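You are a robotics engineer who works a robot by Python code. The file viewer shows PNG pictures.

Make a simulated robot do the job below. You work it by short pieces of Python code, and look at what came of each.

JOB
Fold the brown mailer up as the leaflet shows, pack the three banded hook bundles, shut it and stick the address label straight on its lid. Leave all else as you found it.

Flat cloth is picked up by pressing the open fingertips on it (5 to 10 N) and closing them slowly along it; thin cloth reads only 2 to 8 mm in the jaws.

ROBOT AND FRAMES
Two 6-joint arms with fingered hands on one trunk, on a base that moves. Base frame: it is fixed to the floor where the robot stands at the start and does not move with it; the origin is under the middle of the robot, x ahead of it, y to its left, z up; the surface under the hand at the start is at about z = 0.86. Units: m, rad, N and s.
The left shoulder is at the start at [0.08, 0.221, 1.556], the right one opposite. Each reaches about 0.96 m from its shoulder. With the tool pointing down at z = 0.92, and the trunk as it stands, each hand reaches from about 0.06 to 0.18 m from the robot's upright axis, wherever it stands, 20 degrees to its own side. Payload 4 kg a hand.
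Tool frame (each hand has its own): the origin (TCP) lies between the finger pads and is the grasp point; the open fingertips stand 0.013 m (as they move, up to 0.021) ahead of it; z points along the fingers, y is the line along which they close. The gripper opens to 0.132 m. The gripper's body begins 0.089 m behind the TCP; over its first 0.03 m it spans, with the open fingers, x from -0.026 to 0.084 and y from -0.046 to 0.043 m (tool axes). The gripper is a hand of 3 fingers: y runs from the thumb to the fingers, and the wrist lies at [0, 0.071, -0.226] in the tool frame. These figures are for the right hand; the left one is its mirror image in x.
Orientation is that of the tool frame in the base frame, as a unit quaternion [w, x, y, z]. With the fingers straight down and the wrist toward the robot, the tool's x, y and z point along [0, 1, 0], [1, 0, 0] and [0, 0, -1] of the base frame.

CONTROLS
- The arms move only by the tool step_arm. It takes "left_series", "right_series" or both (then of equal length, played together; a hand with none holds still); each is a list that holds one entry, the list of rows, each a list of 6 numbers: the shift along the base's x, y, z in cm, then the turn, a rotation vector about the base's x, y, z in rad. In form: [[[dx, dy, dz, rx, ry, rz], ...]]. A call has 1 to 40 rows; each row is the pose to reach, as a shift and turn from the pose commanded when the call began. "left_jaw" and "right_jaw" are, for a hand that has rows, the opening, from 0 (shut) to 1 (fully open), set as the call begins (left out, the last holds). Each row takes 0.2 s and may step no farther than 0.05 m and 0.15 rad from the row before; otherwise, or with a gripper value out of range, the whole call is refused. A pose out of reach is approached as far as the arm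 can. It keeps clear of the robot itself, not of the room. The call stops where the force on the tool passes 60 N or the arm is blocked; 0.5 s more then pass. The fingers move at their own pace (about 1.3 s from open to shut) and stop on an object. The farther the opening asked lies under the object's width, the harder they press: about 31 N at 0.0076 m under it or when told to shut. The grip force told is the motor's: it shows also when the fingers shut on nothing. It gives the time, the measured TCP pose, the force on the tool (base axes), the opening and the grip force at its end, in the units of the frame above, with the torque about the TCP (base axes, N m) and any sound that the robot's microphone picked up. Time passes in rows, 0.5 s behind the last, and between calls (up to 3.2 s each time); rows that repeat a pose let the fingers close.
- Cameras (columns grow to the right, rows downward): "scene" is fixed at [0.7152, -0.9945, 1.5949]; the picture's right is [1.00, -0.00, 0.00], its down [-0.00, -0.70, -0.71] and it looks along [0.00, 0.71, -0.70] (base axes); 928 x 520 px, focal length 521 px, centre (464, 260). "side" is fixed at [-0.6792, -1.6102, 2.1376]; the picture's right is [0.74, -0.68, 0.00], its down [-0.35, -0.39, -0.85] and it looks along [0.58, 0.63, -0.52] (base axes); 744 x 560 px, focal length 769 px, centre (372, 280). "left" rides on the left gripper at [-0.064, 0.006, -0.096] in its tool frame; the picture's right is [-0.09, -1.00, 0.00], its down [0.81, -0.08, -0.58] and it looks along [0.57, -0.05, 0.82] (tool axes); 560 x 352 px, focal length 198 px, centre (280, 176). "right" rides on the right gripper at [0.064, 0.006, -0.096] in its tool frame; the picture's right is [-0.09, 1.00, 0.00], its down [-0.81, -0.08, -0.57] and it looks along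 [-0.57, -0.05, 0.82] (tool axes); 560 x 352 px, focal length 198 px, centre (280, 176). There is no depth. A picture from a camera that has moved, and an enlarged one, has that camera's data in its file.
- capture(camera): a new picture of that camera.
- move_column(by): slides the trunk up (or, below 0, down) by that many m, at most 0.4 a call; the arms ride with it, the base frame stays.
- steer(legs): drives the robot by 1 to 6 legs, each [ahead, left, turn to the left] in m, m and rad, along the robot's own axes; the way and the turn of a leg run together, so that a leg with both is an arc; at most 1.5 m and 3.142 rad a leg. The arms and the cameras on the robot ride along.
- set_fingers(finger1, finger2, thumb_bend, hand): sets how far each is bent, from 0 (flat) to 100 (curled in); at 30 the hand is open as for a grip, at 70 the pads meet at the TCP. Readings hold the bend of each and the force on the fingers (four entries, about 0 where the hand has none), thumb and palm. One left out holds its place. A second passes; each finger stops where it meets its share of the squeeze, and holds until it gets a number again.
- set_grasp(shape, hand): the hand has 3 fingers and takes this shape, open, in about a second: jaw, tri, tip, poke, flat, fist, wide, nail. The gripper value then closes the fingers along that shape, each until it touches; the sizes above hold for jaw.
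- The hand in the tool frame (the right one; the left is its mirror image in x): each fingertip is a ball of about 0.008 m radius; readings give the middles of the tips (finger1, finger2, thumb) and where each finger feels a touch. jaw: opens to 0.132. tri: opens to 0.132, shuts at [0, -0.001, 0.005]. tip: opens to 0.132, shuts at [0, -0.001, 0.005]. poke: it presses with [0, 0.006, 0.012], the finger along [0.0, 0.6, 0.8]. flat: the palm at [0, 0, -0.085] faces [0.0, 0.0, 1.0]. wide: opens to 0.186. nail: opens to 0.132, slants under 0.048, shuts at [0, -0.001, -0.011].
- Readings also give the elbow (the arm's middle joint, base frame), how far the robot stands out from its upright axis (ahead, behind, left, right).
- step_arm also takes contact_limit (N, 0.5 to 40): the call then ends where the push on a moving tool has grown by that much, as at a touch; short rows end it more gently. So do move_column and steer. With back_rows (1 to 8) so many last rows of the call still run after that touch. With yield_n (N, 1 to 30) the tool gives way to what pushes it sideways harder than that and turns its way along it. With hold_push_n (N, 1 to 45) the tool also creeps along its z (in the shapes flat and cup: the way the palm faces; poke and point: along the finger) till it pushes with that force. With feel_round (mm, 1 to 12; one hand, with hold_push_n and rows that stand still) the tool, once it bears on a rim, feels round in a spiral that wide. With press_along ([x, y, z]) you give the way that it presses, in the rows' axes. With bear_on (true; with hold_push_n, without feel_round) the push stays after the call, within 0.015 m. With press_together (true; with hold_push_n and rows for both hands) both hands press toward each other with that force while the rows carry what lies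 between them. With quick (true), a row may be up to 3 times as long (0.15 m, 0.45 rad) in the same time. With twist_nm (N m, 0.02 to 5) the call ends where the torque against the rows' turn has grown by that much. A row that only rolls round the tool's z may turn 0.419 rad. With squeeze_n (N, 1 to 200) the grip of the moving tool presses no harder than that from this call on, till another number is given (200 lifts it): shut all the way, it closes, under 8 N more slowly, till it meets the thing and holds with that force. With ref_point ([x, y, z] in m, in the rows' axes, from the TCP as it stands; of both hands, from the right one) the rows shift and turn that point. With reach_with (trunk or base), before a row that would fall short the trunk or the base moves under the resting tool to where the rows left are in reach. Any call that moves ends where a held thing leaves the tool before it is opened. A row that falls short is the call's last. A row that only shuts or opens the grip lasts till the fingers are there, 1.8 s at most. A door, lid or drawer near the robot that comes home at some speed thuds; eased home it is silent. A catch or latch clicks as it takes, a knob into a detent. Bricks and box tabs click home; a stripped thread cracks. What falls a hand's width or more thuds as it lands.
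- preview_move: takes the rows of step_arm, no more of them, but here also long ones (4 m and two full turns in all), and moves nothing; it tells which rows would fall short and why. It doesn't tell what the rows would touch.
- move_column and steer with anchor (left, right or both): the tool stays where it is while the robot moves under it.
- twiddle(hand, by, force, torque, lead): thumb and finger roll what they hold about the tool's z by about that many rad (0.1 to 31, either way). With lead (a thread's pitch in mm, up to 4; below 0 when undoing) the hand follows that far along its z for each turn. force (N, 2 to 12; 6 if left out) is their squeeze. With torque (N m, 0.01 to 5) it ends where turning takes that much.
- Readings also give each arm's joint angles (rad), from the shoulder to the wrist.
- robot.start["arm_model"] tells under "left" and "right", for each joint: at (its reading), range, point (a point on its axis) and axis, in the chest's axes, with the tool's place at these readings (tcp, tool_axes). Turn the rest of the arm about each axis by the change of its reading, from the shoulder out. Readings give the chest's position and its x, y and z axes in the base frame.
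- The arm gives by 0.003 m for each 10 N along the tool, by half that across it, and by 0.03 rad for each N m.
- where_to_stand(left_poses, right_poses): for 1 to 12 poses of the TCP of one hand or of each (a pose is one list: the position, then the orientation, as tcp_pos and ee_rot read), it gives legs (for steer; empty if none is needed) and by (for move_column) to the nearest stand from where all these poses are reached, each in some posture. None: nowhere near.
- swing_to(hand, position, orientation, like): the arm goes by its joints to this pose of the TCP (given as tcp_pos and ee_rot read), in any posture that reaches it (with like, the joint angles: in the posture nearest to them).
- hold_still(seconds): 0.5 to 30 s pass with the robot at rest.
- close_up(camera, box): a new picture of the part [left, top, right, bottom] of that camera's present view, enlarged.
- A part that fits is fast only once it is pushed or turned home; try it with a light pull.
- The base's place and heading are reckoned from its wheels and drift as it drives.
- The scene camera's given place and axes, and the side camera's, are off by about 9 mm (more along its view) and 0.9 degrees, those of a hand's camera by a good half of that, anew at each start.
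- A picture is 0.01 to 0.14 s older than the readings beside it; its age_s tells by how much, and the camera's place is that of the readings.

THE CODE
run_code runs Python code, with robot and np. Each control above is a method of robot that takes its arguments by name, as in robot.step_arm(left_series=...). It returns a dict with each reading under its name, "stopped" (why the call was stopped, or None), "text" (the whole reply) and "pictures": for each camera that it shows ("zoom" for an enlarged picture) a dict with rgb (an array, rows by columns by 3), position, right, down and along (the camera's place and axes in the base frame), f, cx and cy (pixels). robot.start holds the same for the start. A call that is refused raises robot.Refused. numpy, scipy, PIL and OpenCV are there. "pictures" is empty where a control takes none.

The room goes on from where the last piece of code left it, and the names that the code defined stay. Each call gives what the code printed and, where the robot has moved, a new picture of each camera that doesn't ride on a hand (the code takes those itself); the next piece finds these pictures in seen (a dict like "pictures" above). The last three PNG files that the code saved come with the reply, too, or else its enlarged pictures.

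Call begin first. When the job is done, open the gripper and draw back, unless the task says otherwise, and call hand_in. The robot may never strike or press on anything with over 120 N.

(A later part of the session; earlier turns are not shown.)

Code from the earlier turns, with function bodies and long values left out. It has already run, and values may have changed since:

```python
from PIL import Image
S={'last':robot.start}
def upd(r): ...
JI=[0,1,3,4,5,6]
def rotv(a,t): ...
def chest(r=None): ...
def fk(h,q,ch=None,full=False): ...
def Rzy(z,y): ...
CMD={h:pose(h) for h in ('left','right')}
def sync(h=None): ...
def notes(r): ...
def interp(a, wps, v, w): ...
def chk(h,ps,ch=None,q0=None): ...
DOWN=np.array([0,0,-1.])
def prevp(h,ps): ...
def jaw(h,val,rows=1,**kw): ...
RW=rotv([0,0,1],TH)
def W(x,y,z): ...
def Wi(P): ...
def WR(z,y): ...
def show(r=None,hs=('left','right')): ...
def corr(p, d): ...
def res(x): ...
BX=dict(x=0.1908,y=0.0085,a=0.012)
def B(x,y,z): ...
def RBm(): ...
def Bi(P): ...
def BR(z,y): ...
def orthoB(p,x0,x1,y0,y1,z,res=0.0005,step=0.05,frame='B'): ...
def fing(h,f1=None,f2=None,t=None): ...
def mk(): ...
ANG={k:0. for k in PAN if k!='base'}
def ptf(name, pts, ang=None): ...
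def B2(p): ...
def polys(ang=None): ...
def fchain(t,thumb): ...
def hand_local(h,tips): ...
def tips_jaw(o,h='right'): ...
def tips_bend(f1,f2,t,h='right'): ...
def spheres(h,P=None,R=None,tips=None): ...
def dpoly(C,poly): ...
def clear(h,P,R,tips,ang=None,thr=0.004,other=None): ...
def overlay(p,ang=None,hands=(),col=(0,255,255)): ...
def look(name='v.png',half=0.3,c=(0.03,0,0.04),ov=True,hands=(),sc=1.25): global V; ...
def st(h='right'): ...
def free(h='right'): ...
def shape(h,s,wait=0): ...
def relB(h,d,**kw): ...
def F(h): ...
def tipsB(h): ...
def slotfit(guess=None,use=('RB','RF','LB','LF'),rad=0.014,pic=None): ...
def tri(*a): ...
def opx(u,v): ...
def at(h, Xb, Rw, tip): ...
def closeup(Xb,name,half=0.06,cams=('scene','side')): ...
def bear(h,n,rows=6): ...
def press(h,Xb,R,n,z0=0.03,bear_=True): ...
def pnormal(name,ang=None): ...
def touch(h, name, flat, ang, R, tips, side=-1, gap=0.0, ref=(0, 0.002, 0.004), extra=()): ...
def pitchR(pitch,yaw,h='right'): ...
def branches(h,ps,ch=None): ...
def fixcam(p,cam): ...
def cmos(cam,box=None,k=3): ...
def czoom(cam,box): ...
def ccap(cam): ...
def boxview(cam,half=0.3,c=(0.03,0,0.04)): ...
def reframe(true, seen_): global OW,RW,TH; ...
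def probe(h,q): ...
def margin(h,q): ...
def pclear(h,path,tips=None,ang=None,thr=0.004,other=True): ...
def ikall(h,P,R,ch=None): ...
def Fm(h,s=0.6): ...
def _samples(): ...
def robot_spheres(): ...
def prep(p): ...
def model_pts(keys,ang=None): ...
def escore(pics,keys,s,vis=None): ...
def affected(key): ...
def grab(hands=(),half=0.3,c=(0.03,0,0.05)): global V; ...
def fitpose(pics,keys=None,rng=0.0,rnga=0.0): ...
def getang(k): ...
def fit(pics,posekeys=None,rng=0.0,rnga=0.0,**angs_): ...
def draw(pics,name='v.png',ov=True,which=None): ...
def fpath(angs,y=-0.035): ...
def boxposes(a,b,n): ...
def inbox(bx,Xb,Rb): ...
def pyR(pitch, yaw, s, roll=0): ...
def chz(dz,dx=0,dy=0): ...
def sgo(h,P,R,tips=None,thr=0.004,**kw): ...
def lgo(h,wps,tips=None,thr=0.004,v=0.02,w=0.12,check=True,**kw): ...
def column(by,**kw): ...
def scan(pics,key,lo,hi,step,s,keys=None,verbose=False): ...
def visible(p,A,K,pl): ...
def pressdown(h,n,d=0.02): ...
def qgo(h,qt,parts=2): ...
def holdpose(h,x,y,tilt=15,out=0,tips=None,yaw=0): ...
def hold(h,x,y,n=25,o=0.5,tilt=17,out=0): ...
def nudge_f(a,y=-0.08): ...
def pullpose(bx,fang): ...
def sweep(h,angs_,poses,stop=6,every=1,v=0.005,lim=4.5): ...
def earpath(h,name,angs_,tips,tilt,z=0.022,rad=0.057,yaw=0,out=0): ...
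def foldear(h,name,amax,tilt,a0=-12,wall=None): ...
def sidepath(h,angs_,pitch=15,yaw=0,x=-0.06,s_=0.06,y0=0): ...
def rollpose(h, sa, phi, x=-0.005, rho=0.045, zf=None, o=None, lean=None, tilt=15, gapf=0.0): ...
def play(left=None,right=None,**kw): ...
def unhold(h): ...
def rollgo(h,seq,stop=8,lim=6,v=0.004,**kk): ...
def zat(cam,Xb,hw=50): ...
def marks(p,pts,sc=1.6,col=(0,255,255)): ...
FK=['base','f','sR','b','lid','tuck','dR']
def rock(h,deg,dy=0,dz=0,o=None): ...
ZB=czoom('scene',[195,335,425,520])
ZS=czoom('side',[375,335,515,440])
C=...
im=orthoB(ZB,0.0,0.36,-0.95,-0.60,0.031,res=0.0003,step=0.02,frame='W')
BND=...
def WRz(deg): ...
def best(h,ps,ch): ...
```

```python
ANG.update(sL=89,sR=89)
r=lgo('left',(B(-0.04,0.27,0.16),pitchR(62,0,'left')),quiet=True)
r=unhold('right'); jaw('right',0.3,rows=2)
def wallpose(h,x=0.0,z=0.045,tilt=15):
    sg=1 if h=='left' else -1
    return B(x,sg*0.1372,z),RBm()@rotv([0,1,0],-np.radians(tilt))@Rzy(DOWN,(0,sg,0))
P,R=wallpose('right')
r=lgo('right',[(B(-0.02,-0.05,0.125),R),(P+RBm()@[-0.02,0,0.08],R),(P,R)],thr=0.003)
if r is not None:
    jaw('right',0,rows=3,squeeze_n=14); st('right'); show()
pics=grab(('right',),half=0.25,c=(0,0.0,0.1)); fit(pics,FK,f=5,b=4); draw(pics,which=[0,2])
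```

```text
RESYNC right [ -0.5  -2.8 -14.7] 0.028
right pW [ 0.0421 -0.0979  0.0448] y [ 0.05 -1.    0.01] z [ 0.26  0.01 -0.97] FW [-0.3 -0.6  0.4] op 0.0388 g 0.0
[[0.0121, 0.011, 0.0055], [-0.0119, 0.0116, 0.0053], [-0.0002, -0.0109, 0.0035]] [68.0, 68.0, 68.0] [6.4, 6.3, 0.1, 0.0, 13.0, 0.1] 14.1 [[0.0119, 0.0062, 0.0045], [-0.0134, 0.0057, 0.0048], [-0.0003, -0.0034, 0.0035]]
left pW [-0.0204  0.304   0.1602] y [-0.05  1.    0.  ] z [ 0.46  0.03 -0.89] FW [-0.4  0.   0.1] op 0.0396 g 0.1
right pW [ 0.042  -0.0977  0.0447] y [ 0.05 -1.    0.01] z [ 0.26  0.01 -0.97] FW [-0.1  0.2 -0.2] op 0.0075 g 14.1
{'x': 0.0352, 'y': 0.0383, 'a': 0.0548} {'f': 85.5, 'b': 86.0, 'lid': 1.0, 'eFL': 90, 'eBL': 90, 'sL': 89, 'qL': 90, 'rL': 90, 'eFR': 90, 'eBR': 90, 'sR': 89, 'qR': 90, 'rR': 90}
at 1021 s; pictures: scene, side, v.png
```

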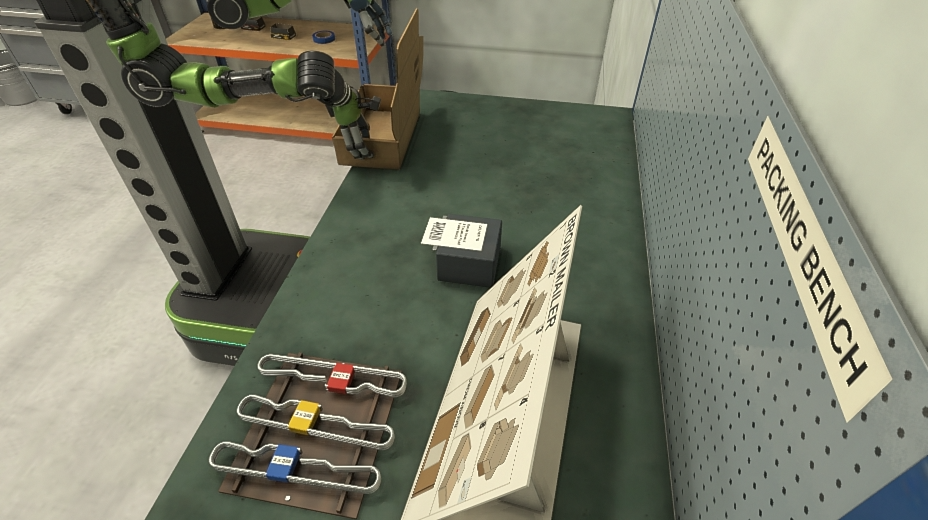

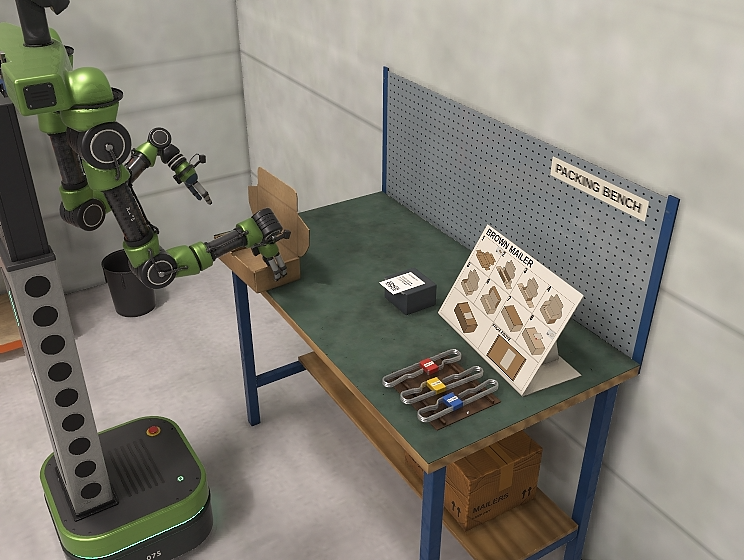

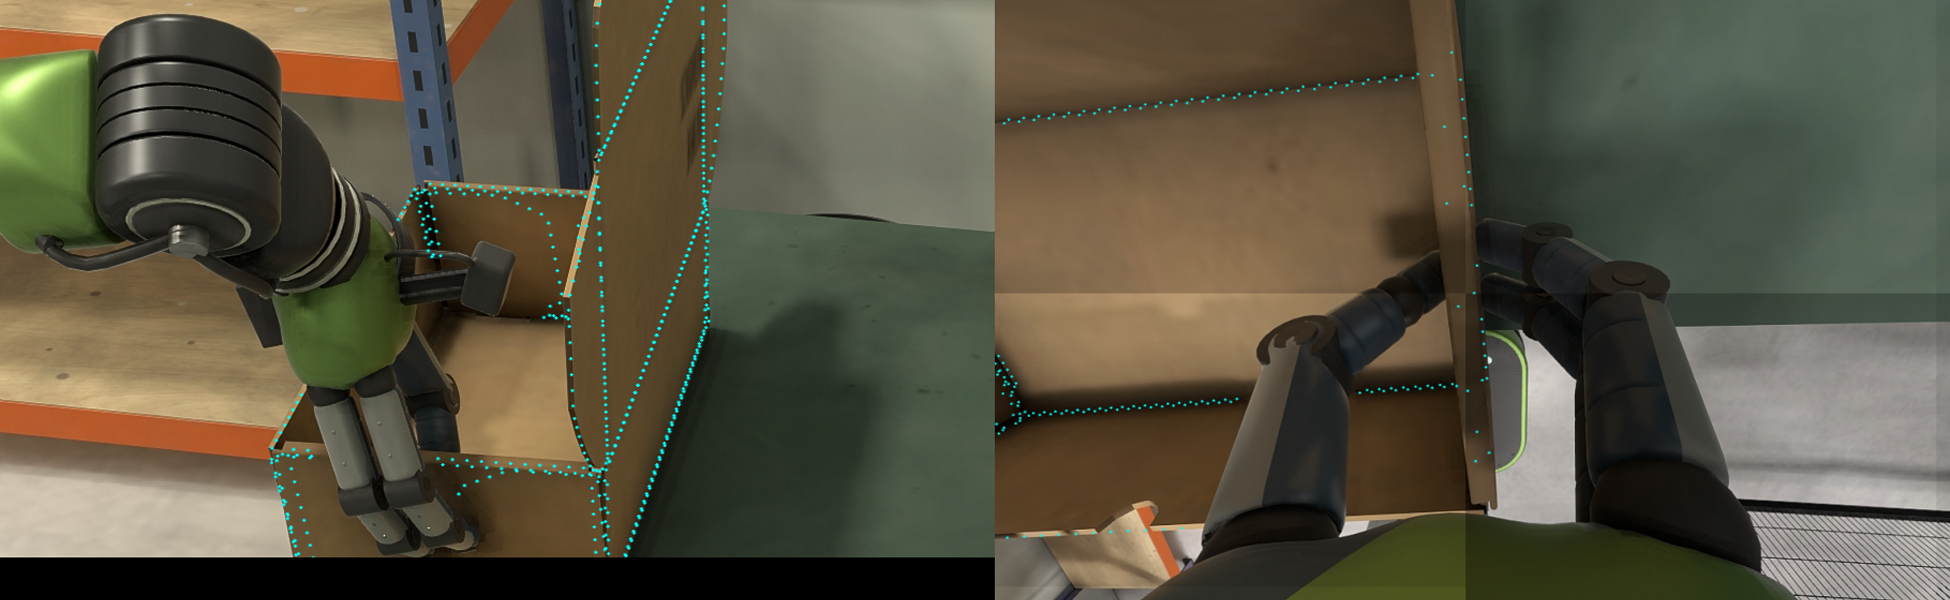

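```python
Xb=Bi(CMD['right'][0])+[0,0,0.001]; Rb=RBm().T@CMD['right'][1]
b1=dict(x=0.105,y=-0.02,a=0.0); b2=dict(x=0.105,y=-0.37,a=0.0)
path=interp(CMD['right'],[inbox(b1,Xb,Rb)],0.008,0.02)
path2=interp(path[-1],[inbox(b2,Xb,Rb)],0.015,0.02)
print(chk('right',path+path2))
if prevp('right',path+path2):
    r=play(right=path,contact_limit=8)
    if not r['stopped']: r=play(right=path2)
    BX.update(b2); st('right')
    pics=grab(('right',),half=0.25,c=(0,0.0,0.1)); fit(pics,FK,rng=0.012,rnga=0.06,f=5,b=4); draw(pics)
```

```text
(array([ 0.6626,  0.7693,  0.    ,  0.5808,  0.6815, -1.6437,  0.7601]), 0.3, [])
right every row is in reach
right pW [ 0.1047 -0.1605  0.0469] y [ 0. -1.  0.] z [ 0.26 -0.   -0.97] FW [-0.3  0.1  0.5] op 0.006 g 14.9
right pW [ 0.1038 -0.51    0.0454] y [-0. -1.  0.] z [ 0.26 -0.   -0.97] FW [-1.1 -0.   0.2] op 0.006 g 14.7
[[0.0121, 0.011, 0.0055], [-0.0125, 0.0109, 0.0049], [0.0001, -0.0097, 0.0045]] [68.0, 68.0, 69.0] [6.0, 6.7, 0.1, 0.0, 12.5, 0.0] 14.7 [[0.0107, 0.0053, 0.0052], [-0.0123, 0.0065, 0.0037], [-0.0004, -0.0046, 0.0042]]
{'x': 0.0993, 'y': -0.3724, 'a': 0.0309} {'f': 86.0, 'b': 86.0, 'lid': 1.0, 'eFL': 90, 'eBL': 90, 'sL': 89, 'qL': 90, 'rL': 90, 'eFR': 90, 'eBR': 90, 'sR': 89, 'qR': 90, 'rR': 90}
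at 1031 s; pictures: scene, side, v.png
```

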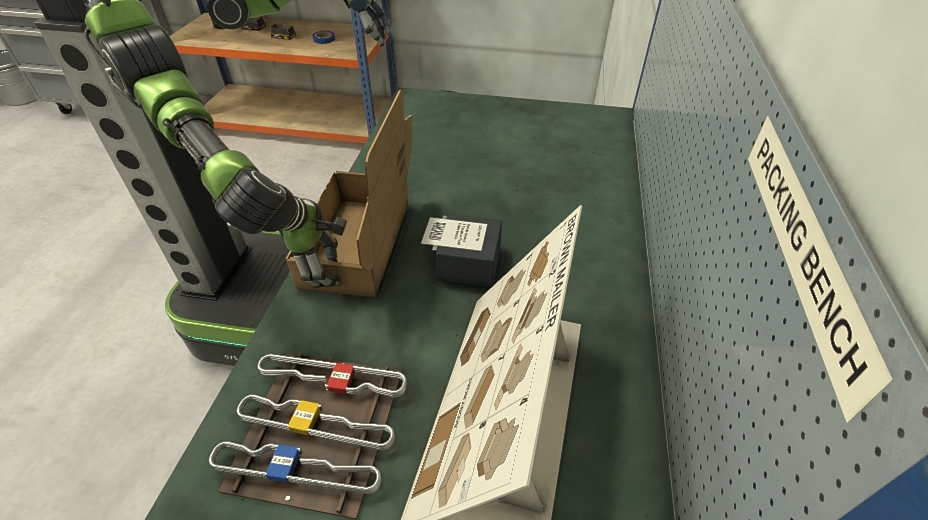

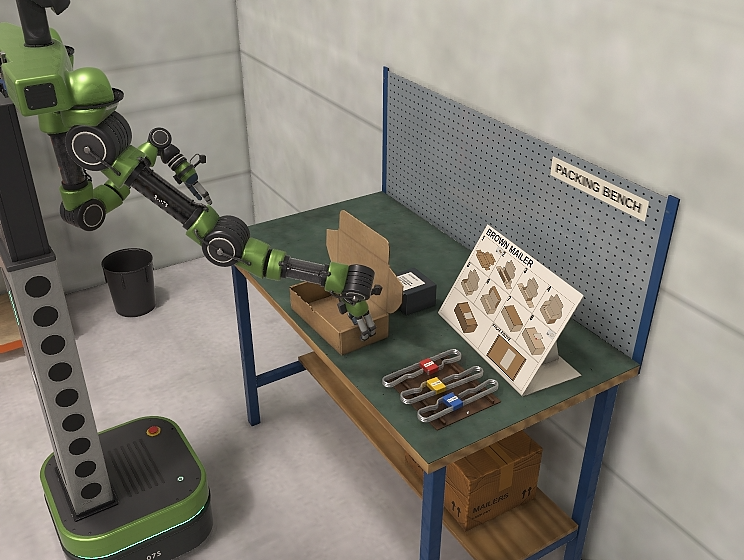

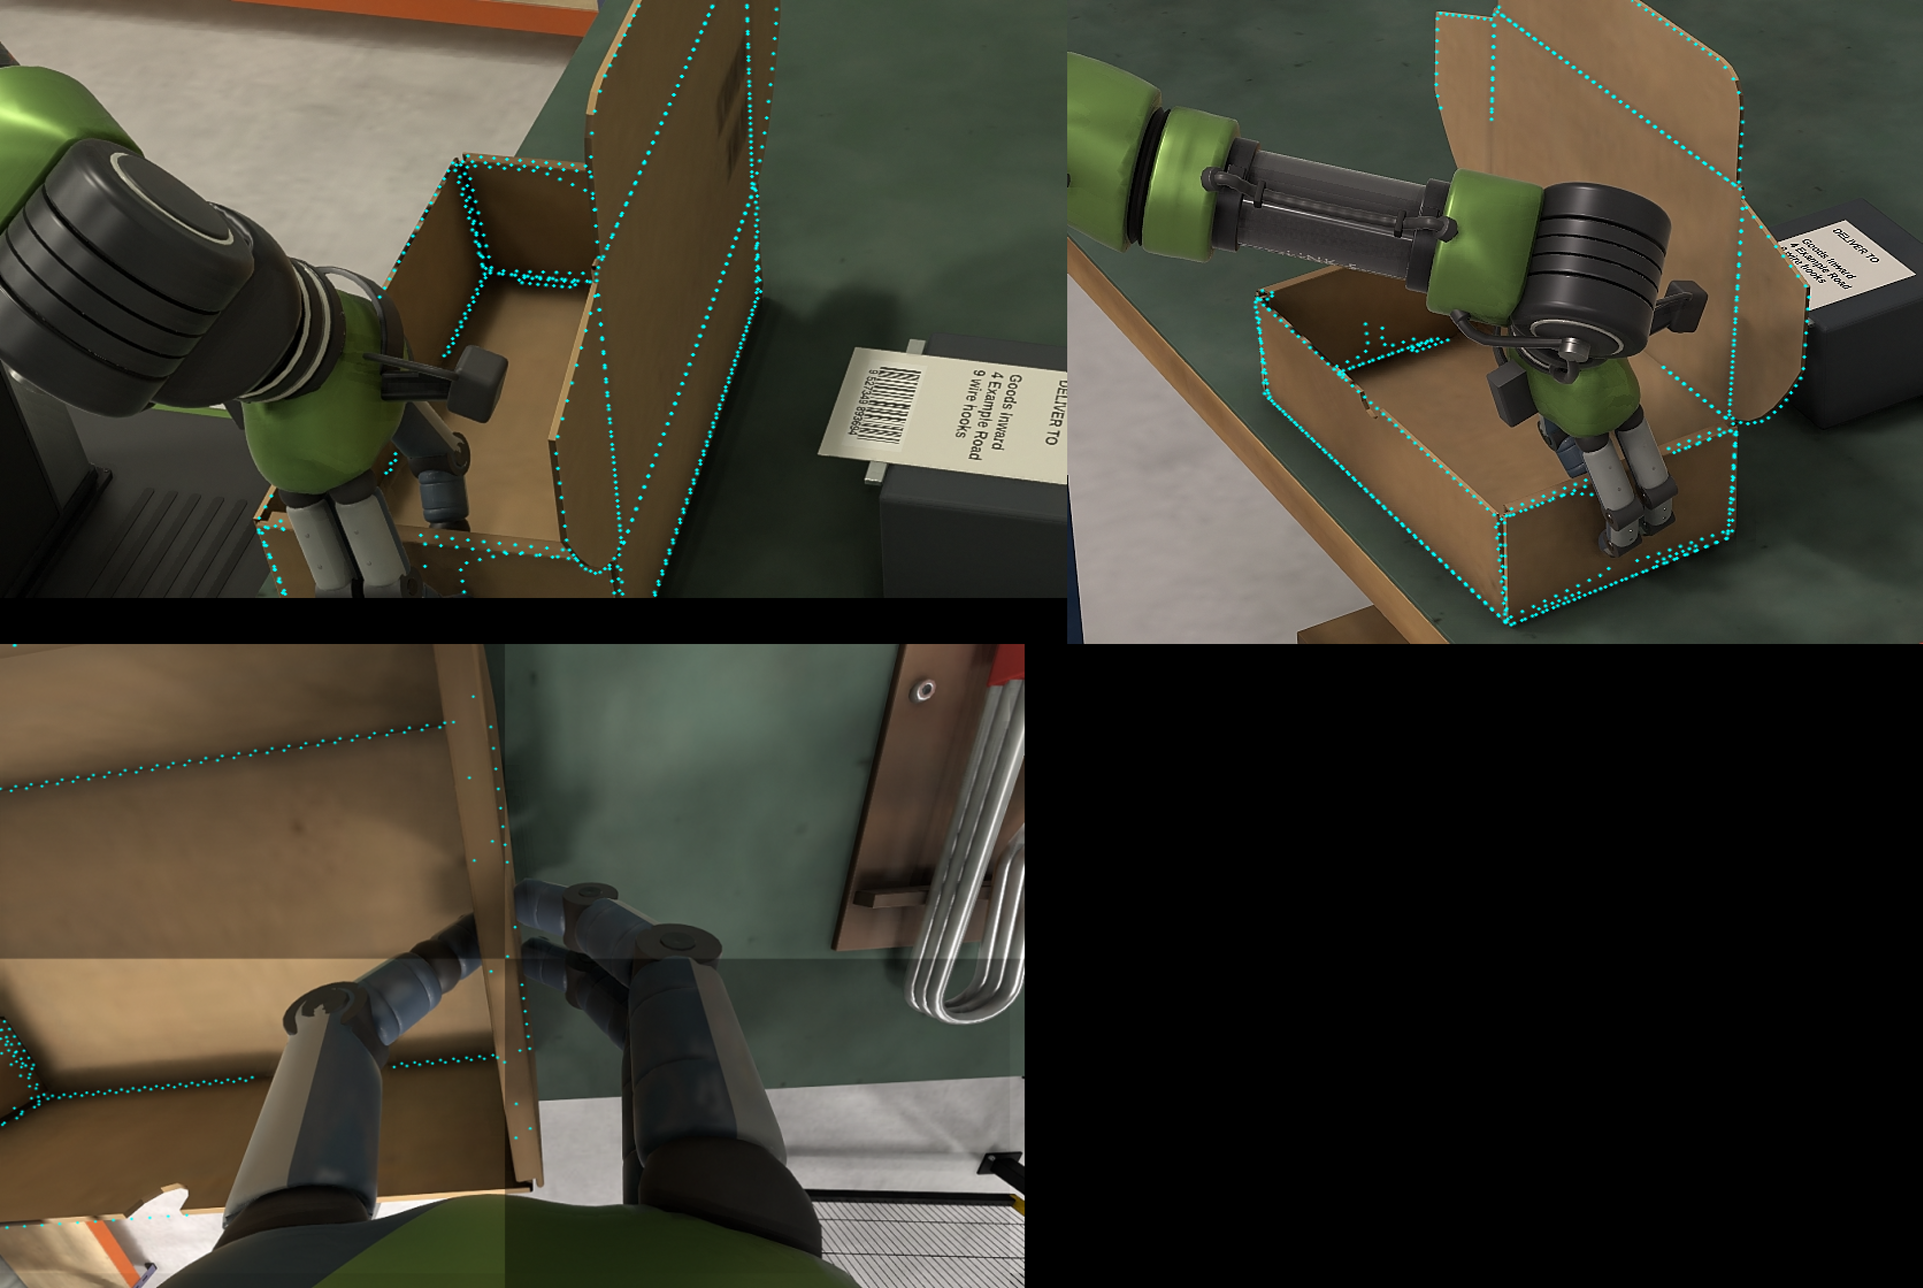

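```python
jaw('right',0.3,rows=3); upd(robot.hold_still(seconds=0.5)); sync('right')
r=lgo('right',(CMD['right'][0]+RW@[-0.02,0,0.10],None),check=False,quiet=True)
r=sgo('right',W(0.02,-0.30,0.20),pyR(55,0,-1))
r2=sgo('left',W(0.02,0.30,0.20),pyR(55,0,1))
pics=grab((),half=0.25,c=(0,0.0,0.1)); fit(pics,FK,f=5,b=4); TRUE=dict(BX)
if r is not None and r2 is not None:
    c0=Wi(chest()[0]); r=upd(robot.steer(legs=[[0.025,-0.498,0.0]])); notes(r); sync()
    print(Wi(chest()[0]),r['robot x, y, heading']); show()
```

```text
right pW [ 0.0214 -0.2995  0.2023] y [ 0. -1. -0.] z [ 0.58  0.   -0.82] FW [-0.2  0.7  0.2] op 0.039 g 0.2
left pW [0.0184 0.2992 0.1984] y [0.01 1.   0.01] z [ 0.57  0.   -0.82] FW [ 1.   0.2 -0.5] op 0.0396 g 0.1
{'x': 0.0993, 'y': -0.3721, 'a': 0.0295} {'f': 85.5, 'b': 86.0, 'lid': 1.0, 'eFL': 90, 'eBL': 90, 'sL': 89, 'qL': 90, 'rL': 90, 'eFR': 90, 'eBR': 90, 'sR': 89, 'qR': 90, 'rR': 90}
[-0.4888 -0.468   0.6181] [-0.1003, -0.1812, -0.189]
left pW [ 0.0433 -0.191   0.2002] y [0.01 1.   0.  ] z [ 0.57 -0.   -0.82] FW [ 0.3 -0.8 -0.4] op 0.0396 g 0.2
right pW [ 0.0431 -0.7895  0.2015] y [-0. -1. -0.] z [ 0.57  0.   -0.82] FW [-0.1 -0.3  0.7] op 0.039 g 0.1
at 1043 s; pictures: scene, side, 1685_zoom.png, 1686_zoom.png
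```

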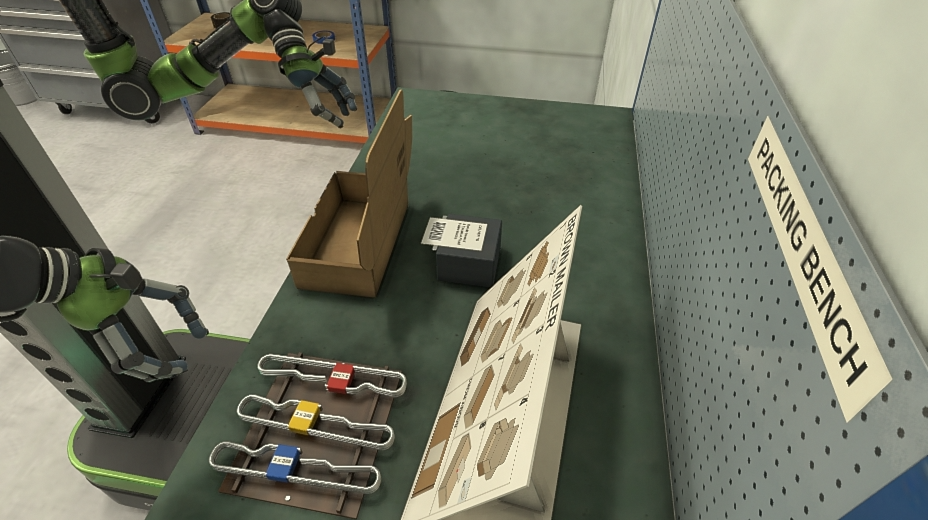

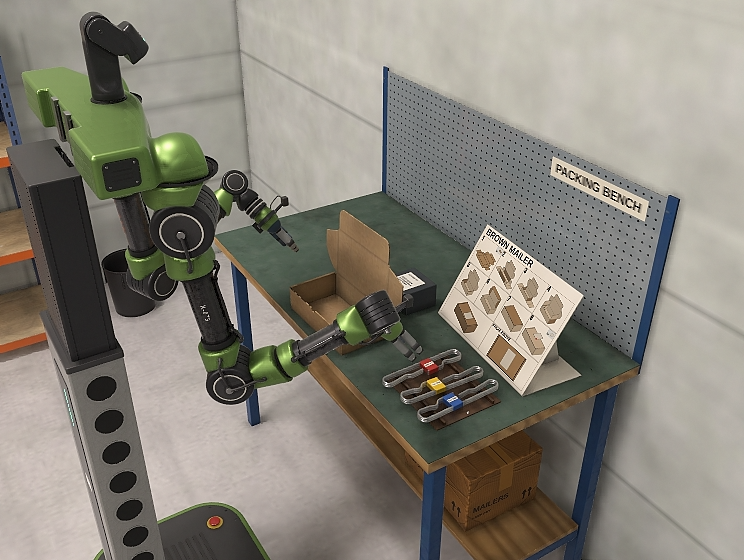

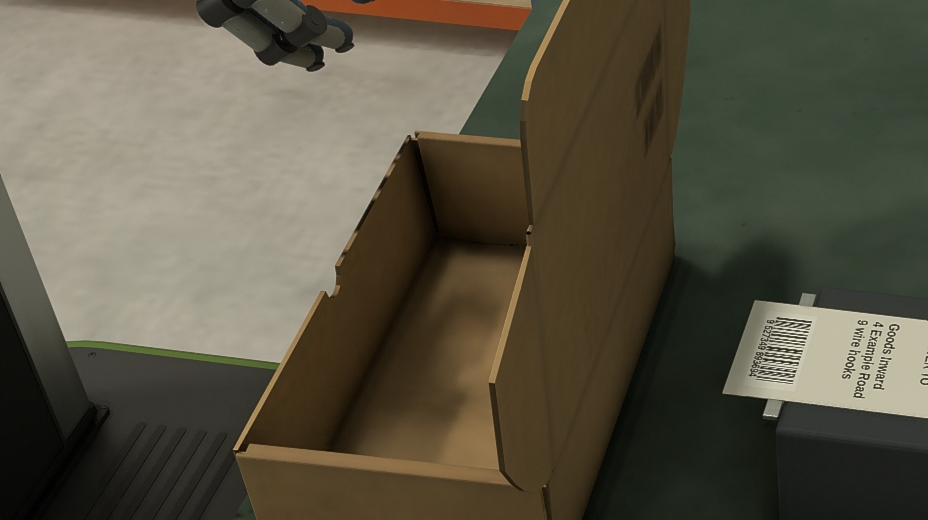

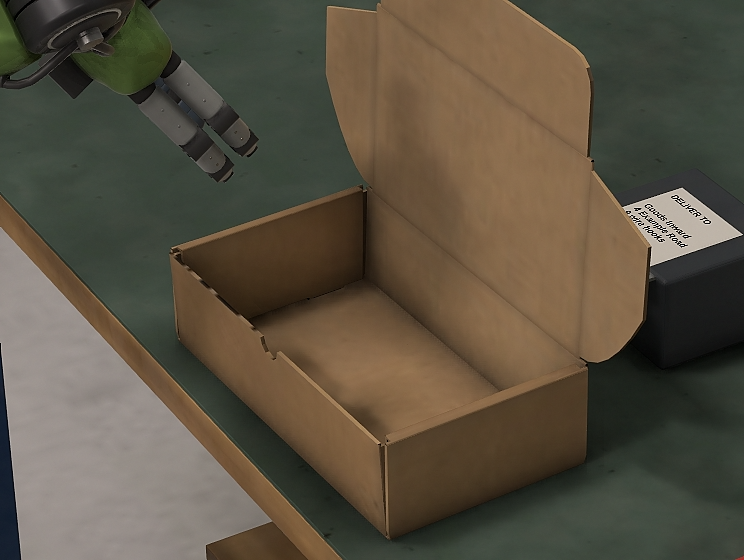

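```python
r=lgo('left',(W(0.04,-0.33,0.16),pyR(60,0,1)),quiet=True)
r=lgo('right',(W(0.10,-0.76,0.14),pyR(72,0,-1)),quiet=True)
upd(robot.hold_still(seconds=0.6))
pics=grab(('left','right'),half=0.25,c=(0,0.0,0.1))
fit(pics[:2],FK); TRUE=dict(BX)
fit(pics[2:3],FK+['sL'],rng=0.016,rnga=0.04); SEEN=dict(BX); draw(pics,'v.png',which=[2,3]); BX.update(TRUE)
im=orthoB(V['right'],0.0,0.36,-0.95,-0.60,0.031,res=0.0003,step=0.02,frame='W'); Image.fromarray(im).save('v1.png')
```

```text
{'x': 0.0995, 'y': -0.3721, 'a': 0.029} {'f': 85.5, 'b': 86.0, 'lid': 1.0, 'eFL': 90, 'eBL': 90, 'sL': 89, 'qL': 90, 'rL': 90, 'eFR': 90, 'eBR': 90, 'sR': 89, 'qR': 90, 'rR': 90}
{'x': 0.0998, 'y': -0.3603, 'a': 0.0277} {'f': 85.5, 'b': 86.0, 'lid': 1.0, 'eFL': 90, 'eBL': 90, 'sL': 89, 'qL': 90, 'rL': 90, 'eFR': 90, 'eBR': 90, 'sR': 89, 'qR': 90, 'rR': 90}
at 1048 s; pictures: scene, side, v.png, v1.png
```

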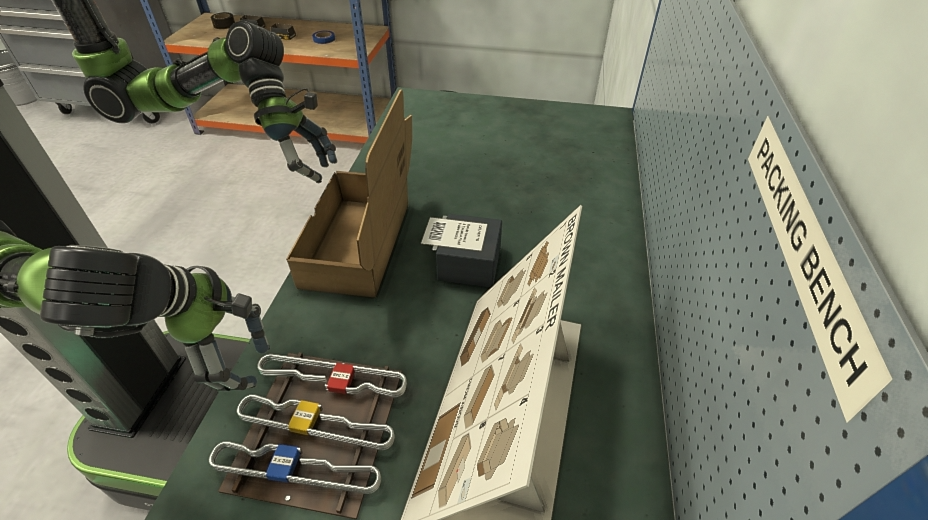

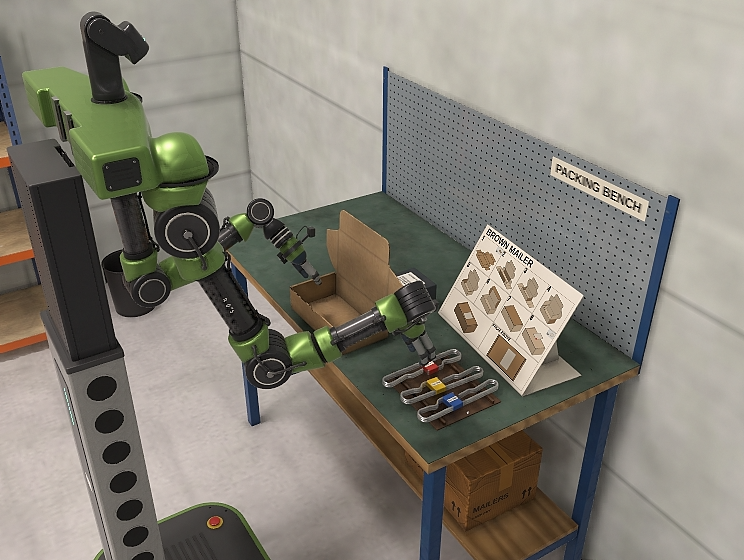

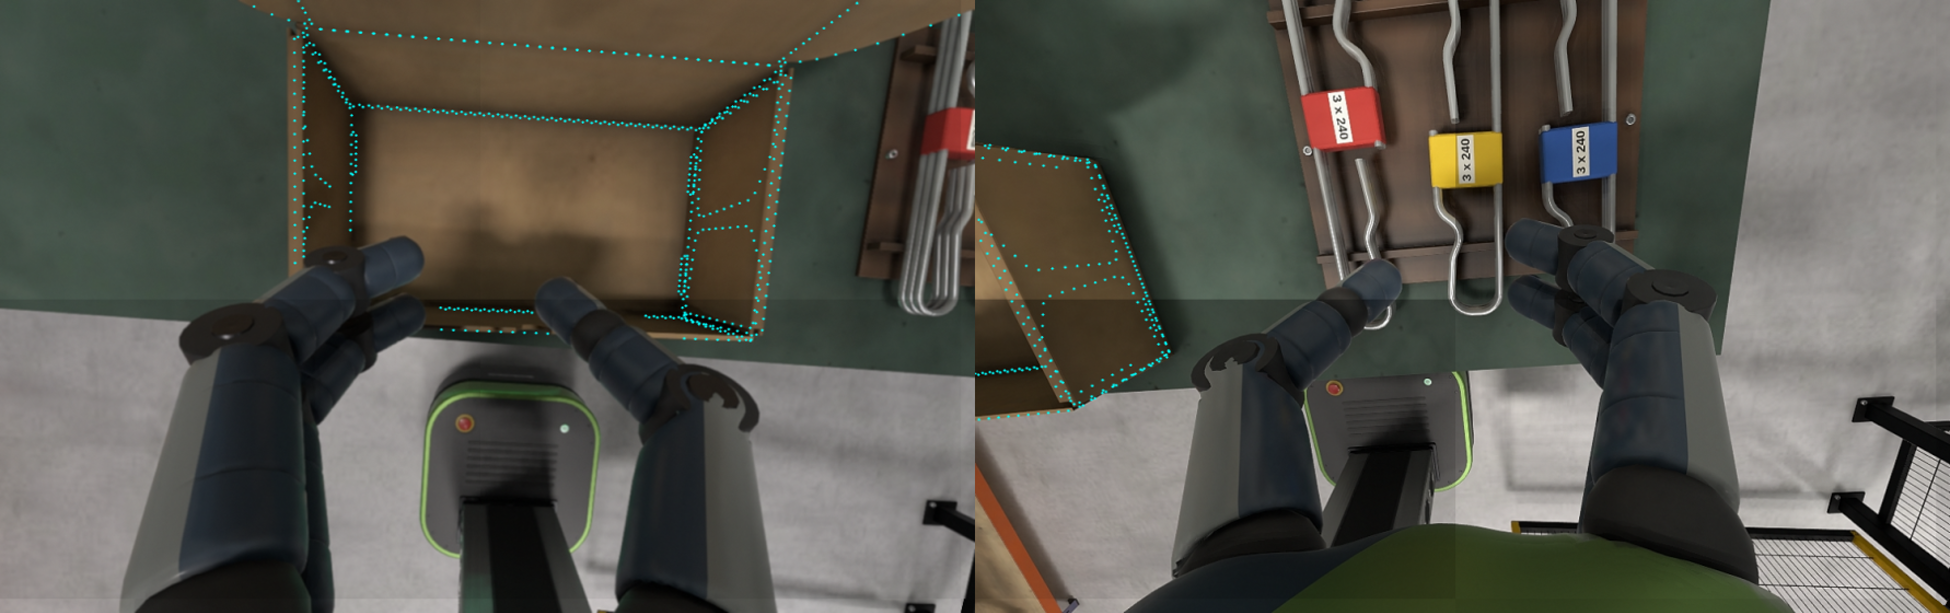

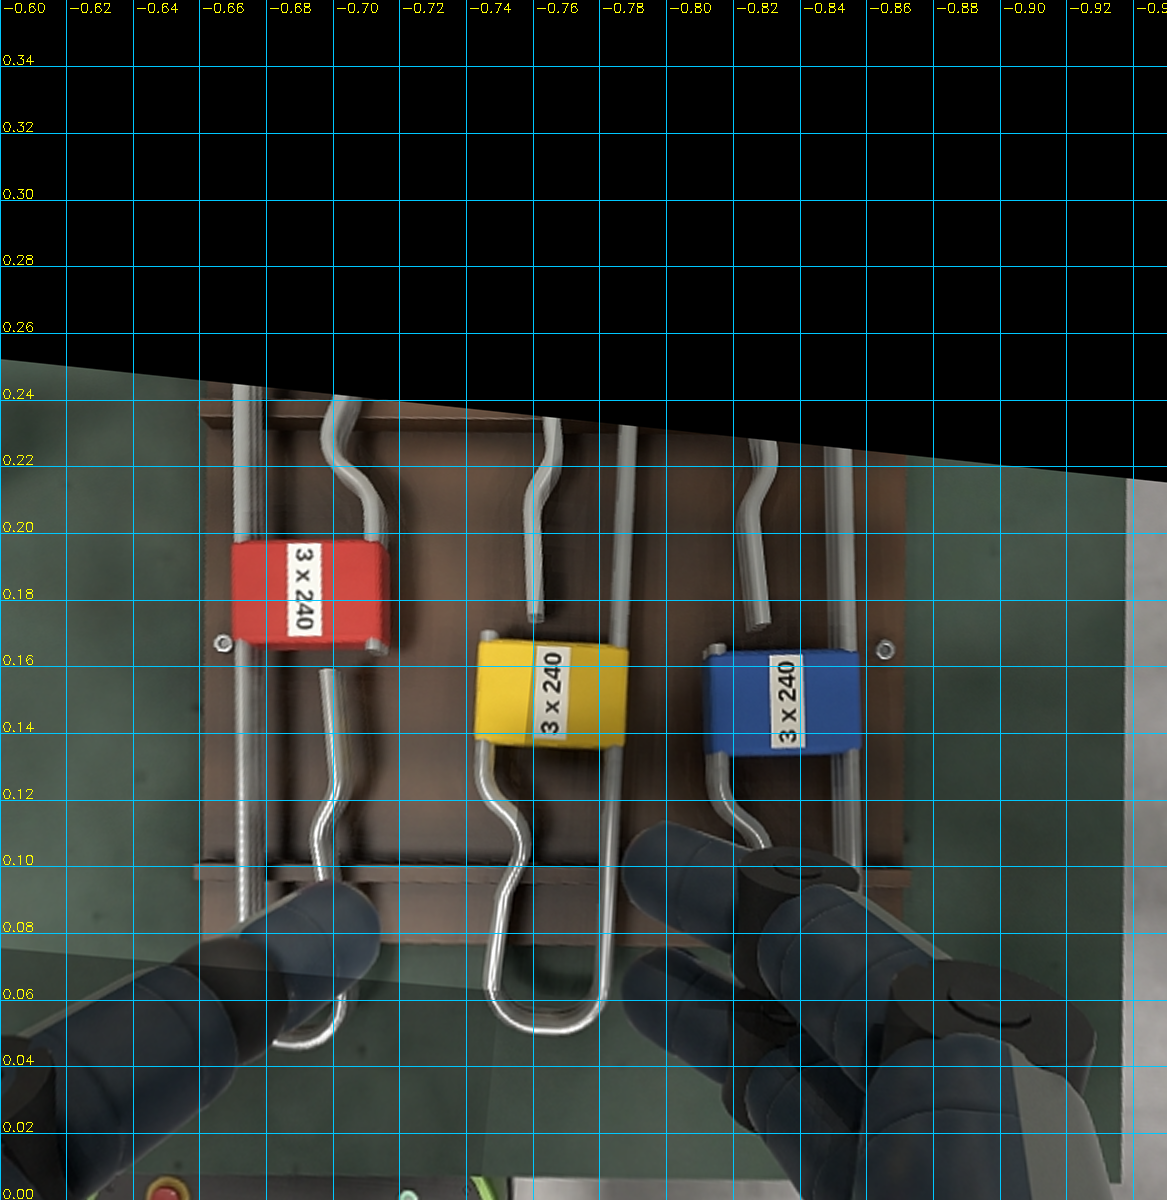

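```python
reframe(TRUE,dict(x=TRUE['x']+0.0002,y=TRUE['y']+0.0114,a=TRUE['a']-0.0025))
r=lgo('left',(W(0.02,-0.16,0.20),pyR(55,0,1)),quiet=True)
r=lgo('right',(W(0.08,-0.74,0.21),pyR(60,0,-1)),quiet=True)
column(-0.07); show()
P=W(0.12,-0.74,0.14); sols=ikall('right',P,WRz(90)); print([s[JI].round(2) for s in sols]); print(np.array(S['last']['right_joint angles'])[JI])
qt=[s for s in sols if s[5]<0][0]
q0=np.array(S['last']['right_joint angles'])
for u in np.linspace(0,1,9):
    p_,R_=fk('right',q0+(qt-q0)*u); print(Wi(p_),(RW.T@R_[:,2]).round(2),(RW.T@R_[:,1]).round(2))
```

```text
frame [0.4708 0.2    0.86  ] -0.1825
chest z 1.4094
left pW [ 0.0215 -0.1582  0.1326] y [-0.  1.  0.] z [ 0.58  0.   -0.82] FW [-0.3  0.3  0.1] op 0.0396 g 0.1
right pW [ 0.08   -0.7372  0.1405] y [-0. -1. -0.] z [ 0.5   0.   -0.86] FW [-0.4  0.9  0.6] op 0.039 g 0.1
[array([-0.06,  0.51,  1.55, -0.77, -1.97, -1.86]), array([-0.06,  0.51,  1.55,  2.37,  1.97,  1.29])]
[ 0.276  0.119  2.028  0.831 -1.765  1.433]
[ 0.0751 -0.7369  0.1427] [ 0.51 -0.   -0.86] [-0. -1. -0.]
[ 0.1163 -0.757   0.1463] [ 0.66 -0.12 -0.75] [ 0.21 -0.92  0.33]
[ 0.1503 -0.7619  0.1534] [ 0.76 -0.12 -0.63] [ 0.4  -0.69  0.61]
[ 0.1746 -0.7543  0.1572] [ 0.82 -0.04 -0.57] [ 0.53 -0.33  0.78]
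[ 0.1871 -0.7405  0.1539] [ 0.8   0.08 -0.6 ] [0.59 0.08 0.8 ]
[ 0.1866 -0.728   0.1445] [ 0.7   0.17 -0.69] [0.56 0.47 0.68]
[ 0.1735 -0.7228  0.1341] [ 0.52  0.2  -0.83] [0.44 0.77 0.46]
[ 0.15   -0.7274  0.1301] [ 0.28  0.14 -0.95] [0.24 0.95 0.21]
[ 0.12 -0.74  0.14] [-0. -0. -1.] [0. 1. 0.]
at 1053 s; pictures: scene, side
```

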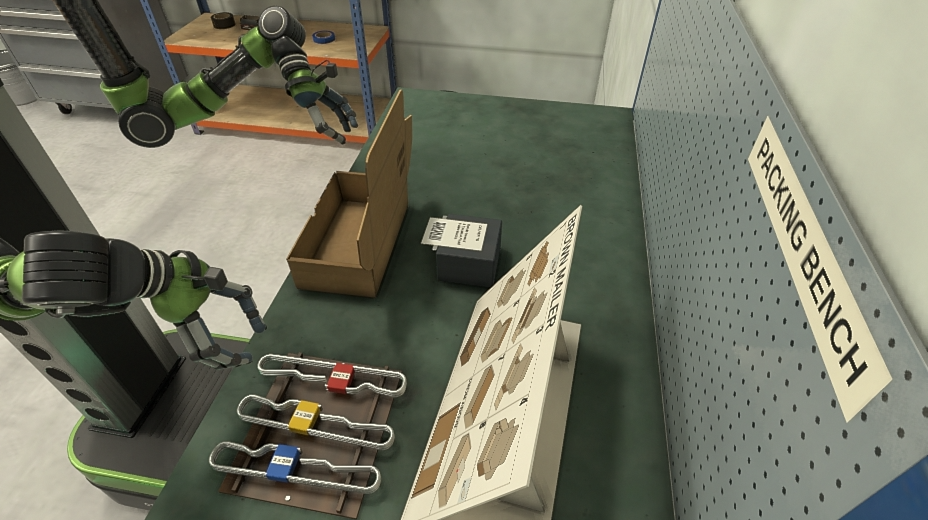

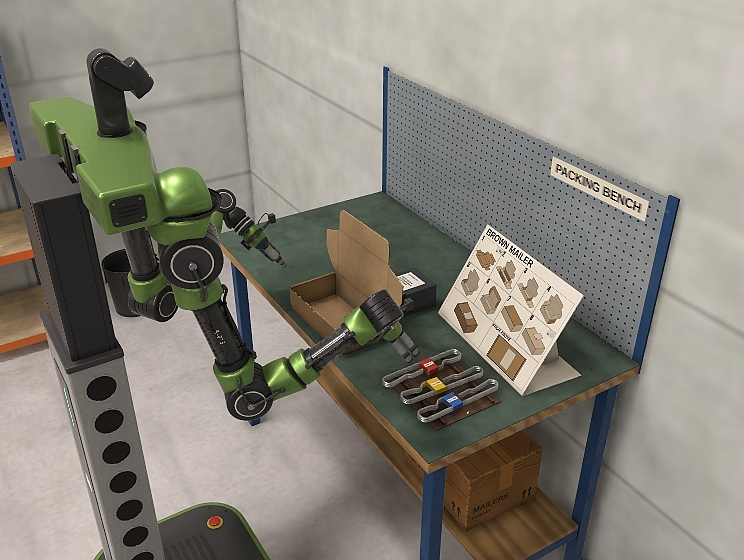

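```python
column(0.02)
P=W(0.14,-0.76,0.13); qt=[s for s in ikall('right',P,WRz(90)) if s[5]<0][0]; print(qt[JI])
r=qgo('right',qt,parts=2)
for k in BND:
    b=BND[k]; wps=[(W(b['x'],b['y'],0.02),WRz(90)),(W(b['x'],b['y'],0.115),WRz(90)),(W(0.05,-0.58,0.115),WRz(135)),(W(0.10,-0.37,0.115),WRz(181)),(W(0.10,-0.37,0.015),WRz(181))]
    print(k,chk('right',interp(CMD['right'],wps,0.03,0.1))[1:])
```

```text
chest z 1.4282
[-0.0242  0.5318  1.4134 -0.7371 -1.8707 -1.8035]
right every row is in reach
right pW [ 0.198  -0.7534  0.1583] y [0.59 0.05 0.8 ] z [ 0.8   0.06 -0.59] FW [0.6 0.2 0.1] op 0.039 g 0.1
right every row is in reach
right pW [ 0.1405 -0.7584  0.1281] y [0. 1. 0.] z [-0.  0. -1.] FW [-0.4 -0.8  0.2] op 0.039 g 0.1
red (0.18, [])
yellow (0.2, [])
blue (0.2, [])
at 1061 s; pictures: scene, side
```

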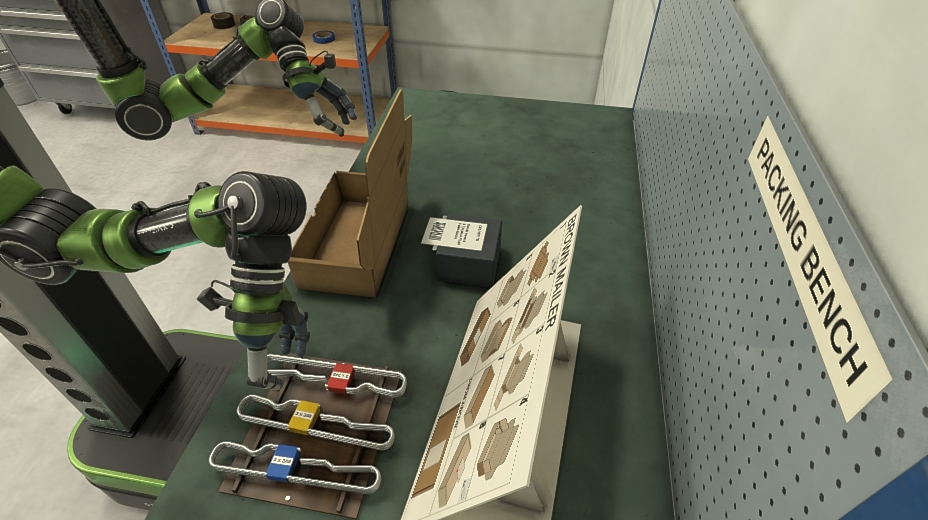

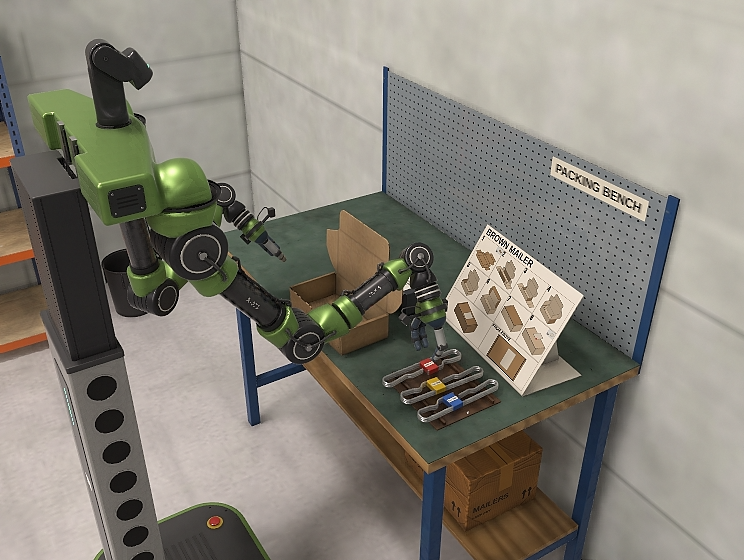

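```python
jaw('right',0.44,rows=2,squeeze_n=200); upd(robot.hold_still(seconds=0.5)); sync('right'); st('right')
HB=cmos('right',k=2)
im=orthoB(HB,0.02,0.32,-0.90,-0.66,0.030,res=0.00025,step=0.02,frame='W')
ZB=czoom('scene',[195,335,425,520]); im2=orthoB(ZB,0.02,0.32,-0.90,-0.66,0.030,res=0.00025,step=0.02,frame='W')
Image.fromarray(np.hstack([im,im2])).save('v.png'); print(im.shape)
```

```text
[[0.0117, 0.0371, 0.004], [-0.0116, 0.0355, 0.0054], [0.0, -0.0385, 0.0037]] [53.0, 53.0, 53.0] [0.0, 0.0, 0.0, 0.0, 0.0, 0.1] 0.1 None
(1200, 960, 3)
at 1063 s; pictures: scene, side, v.png
```

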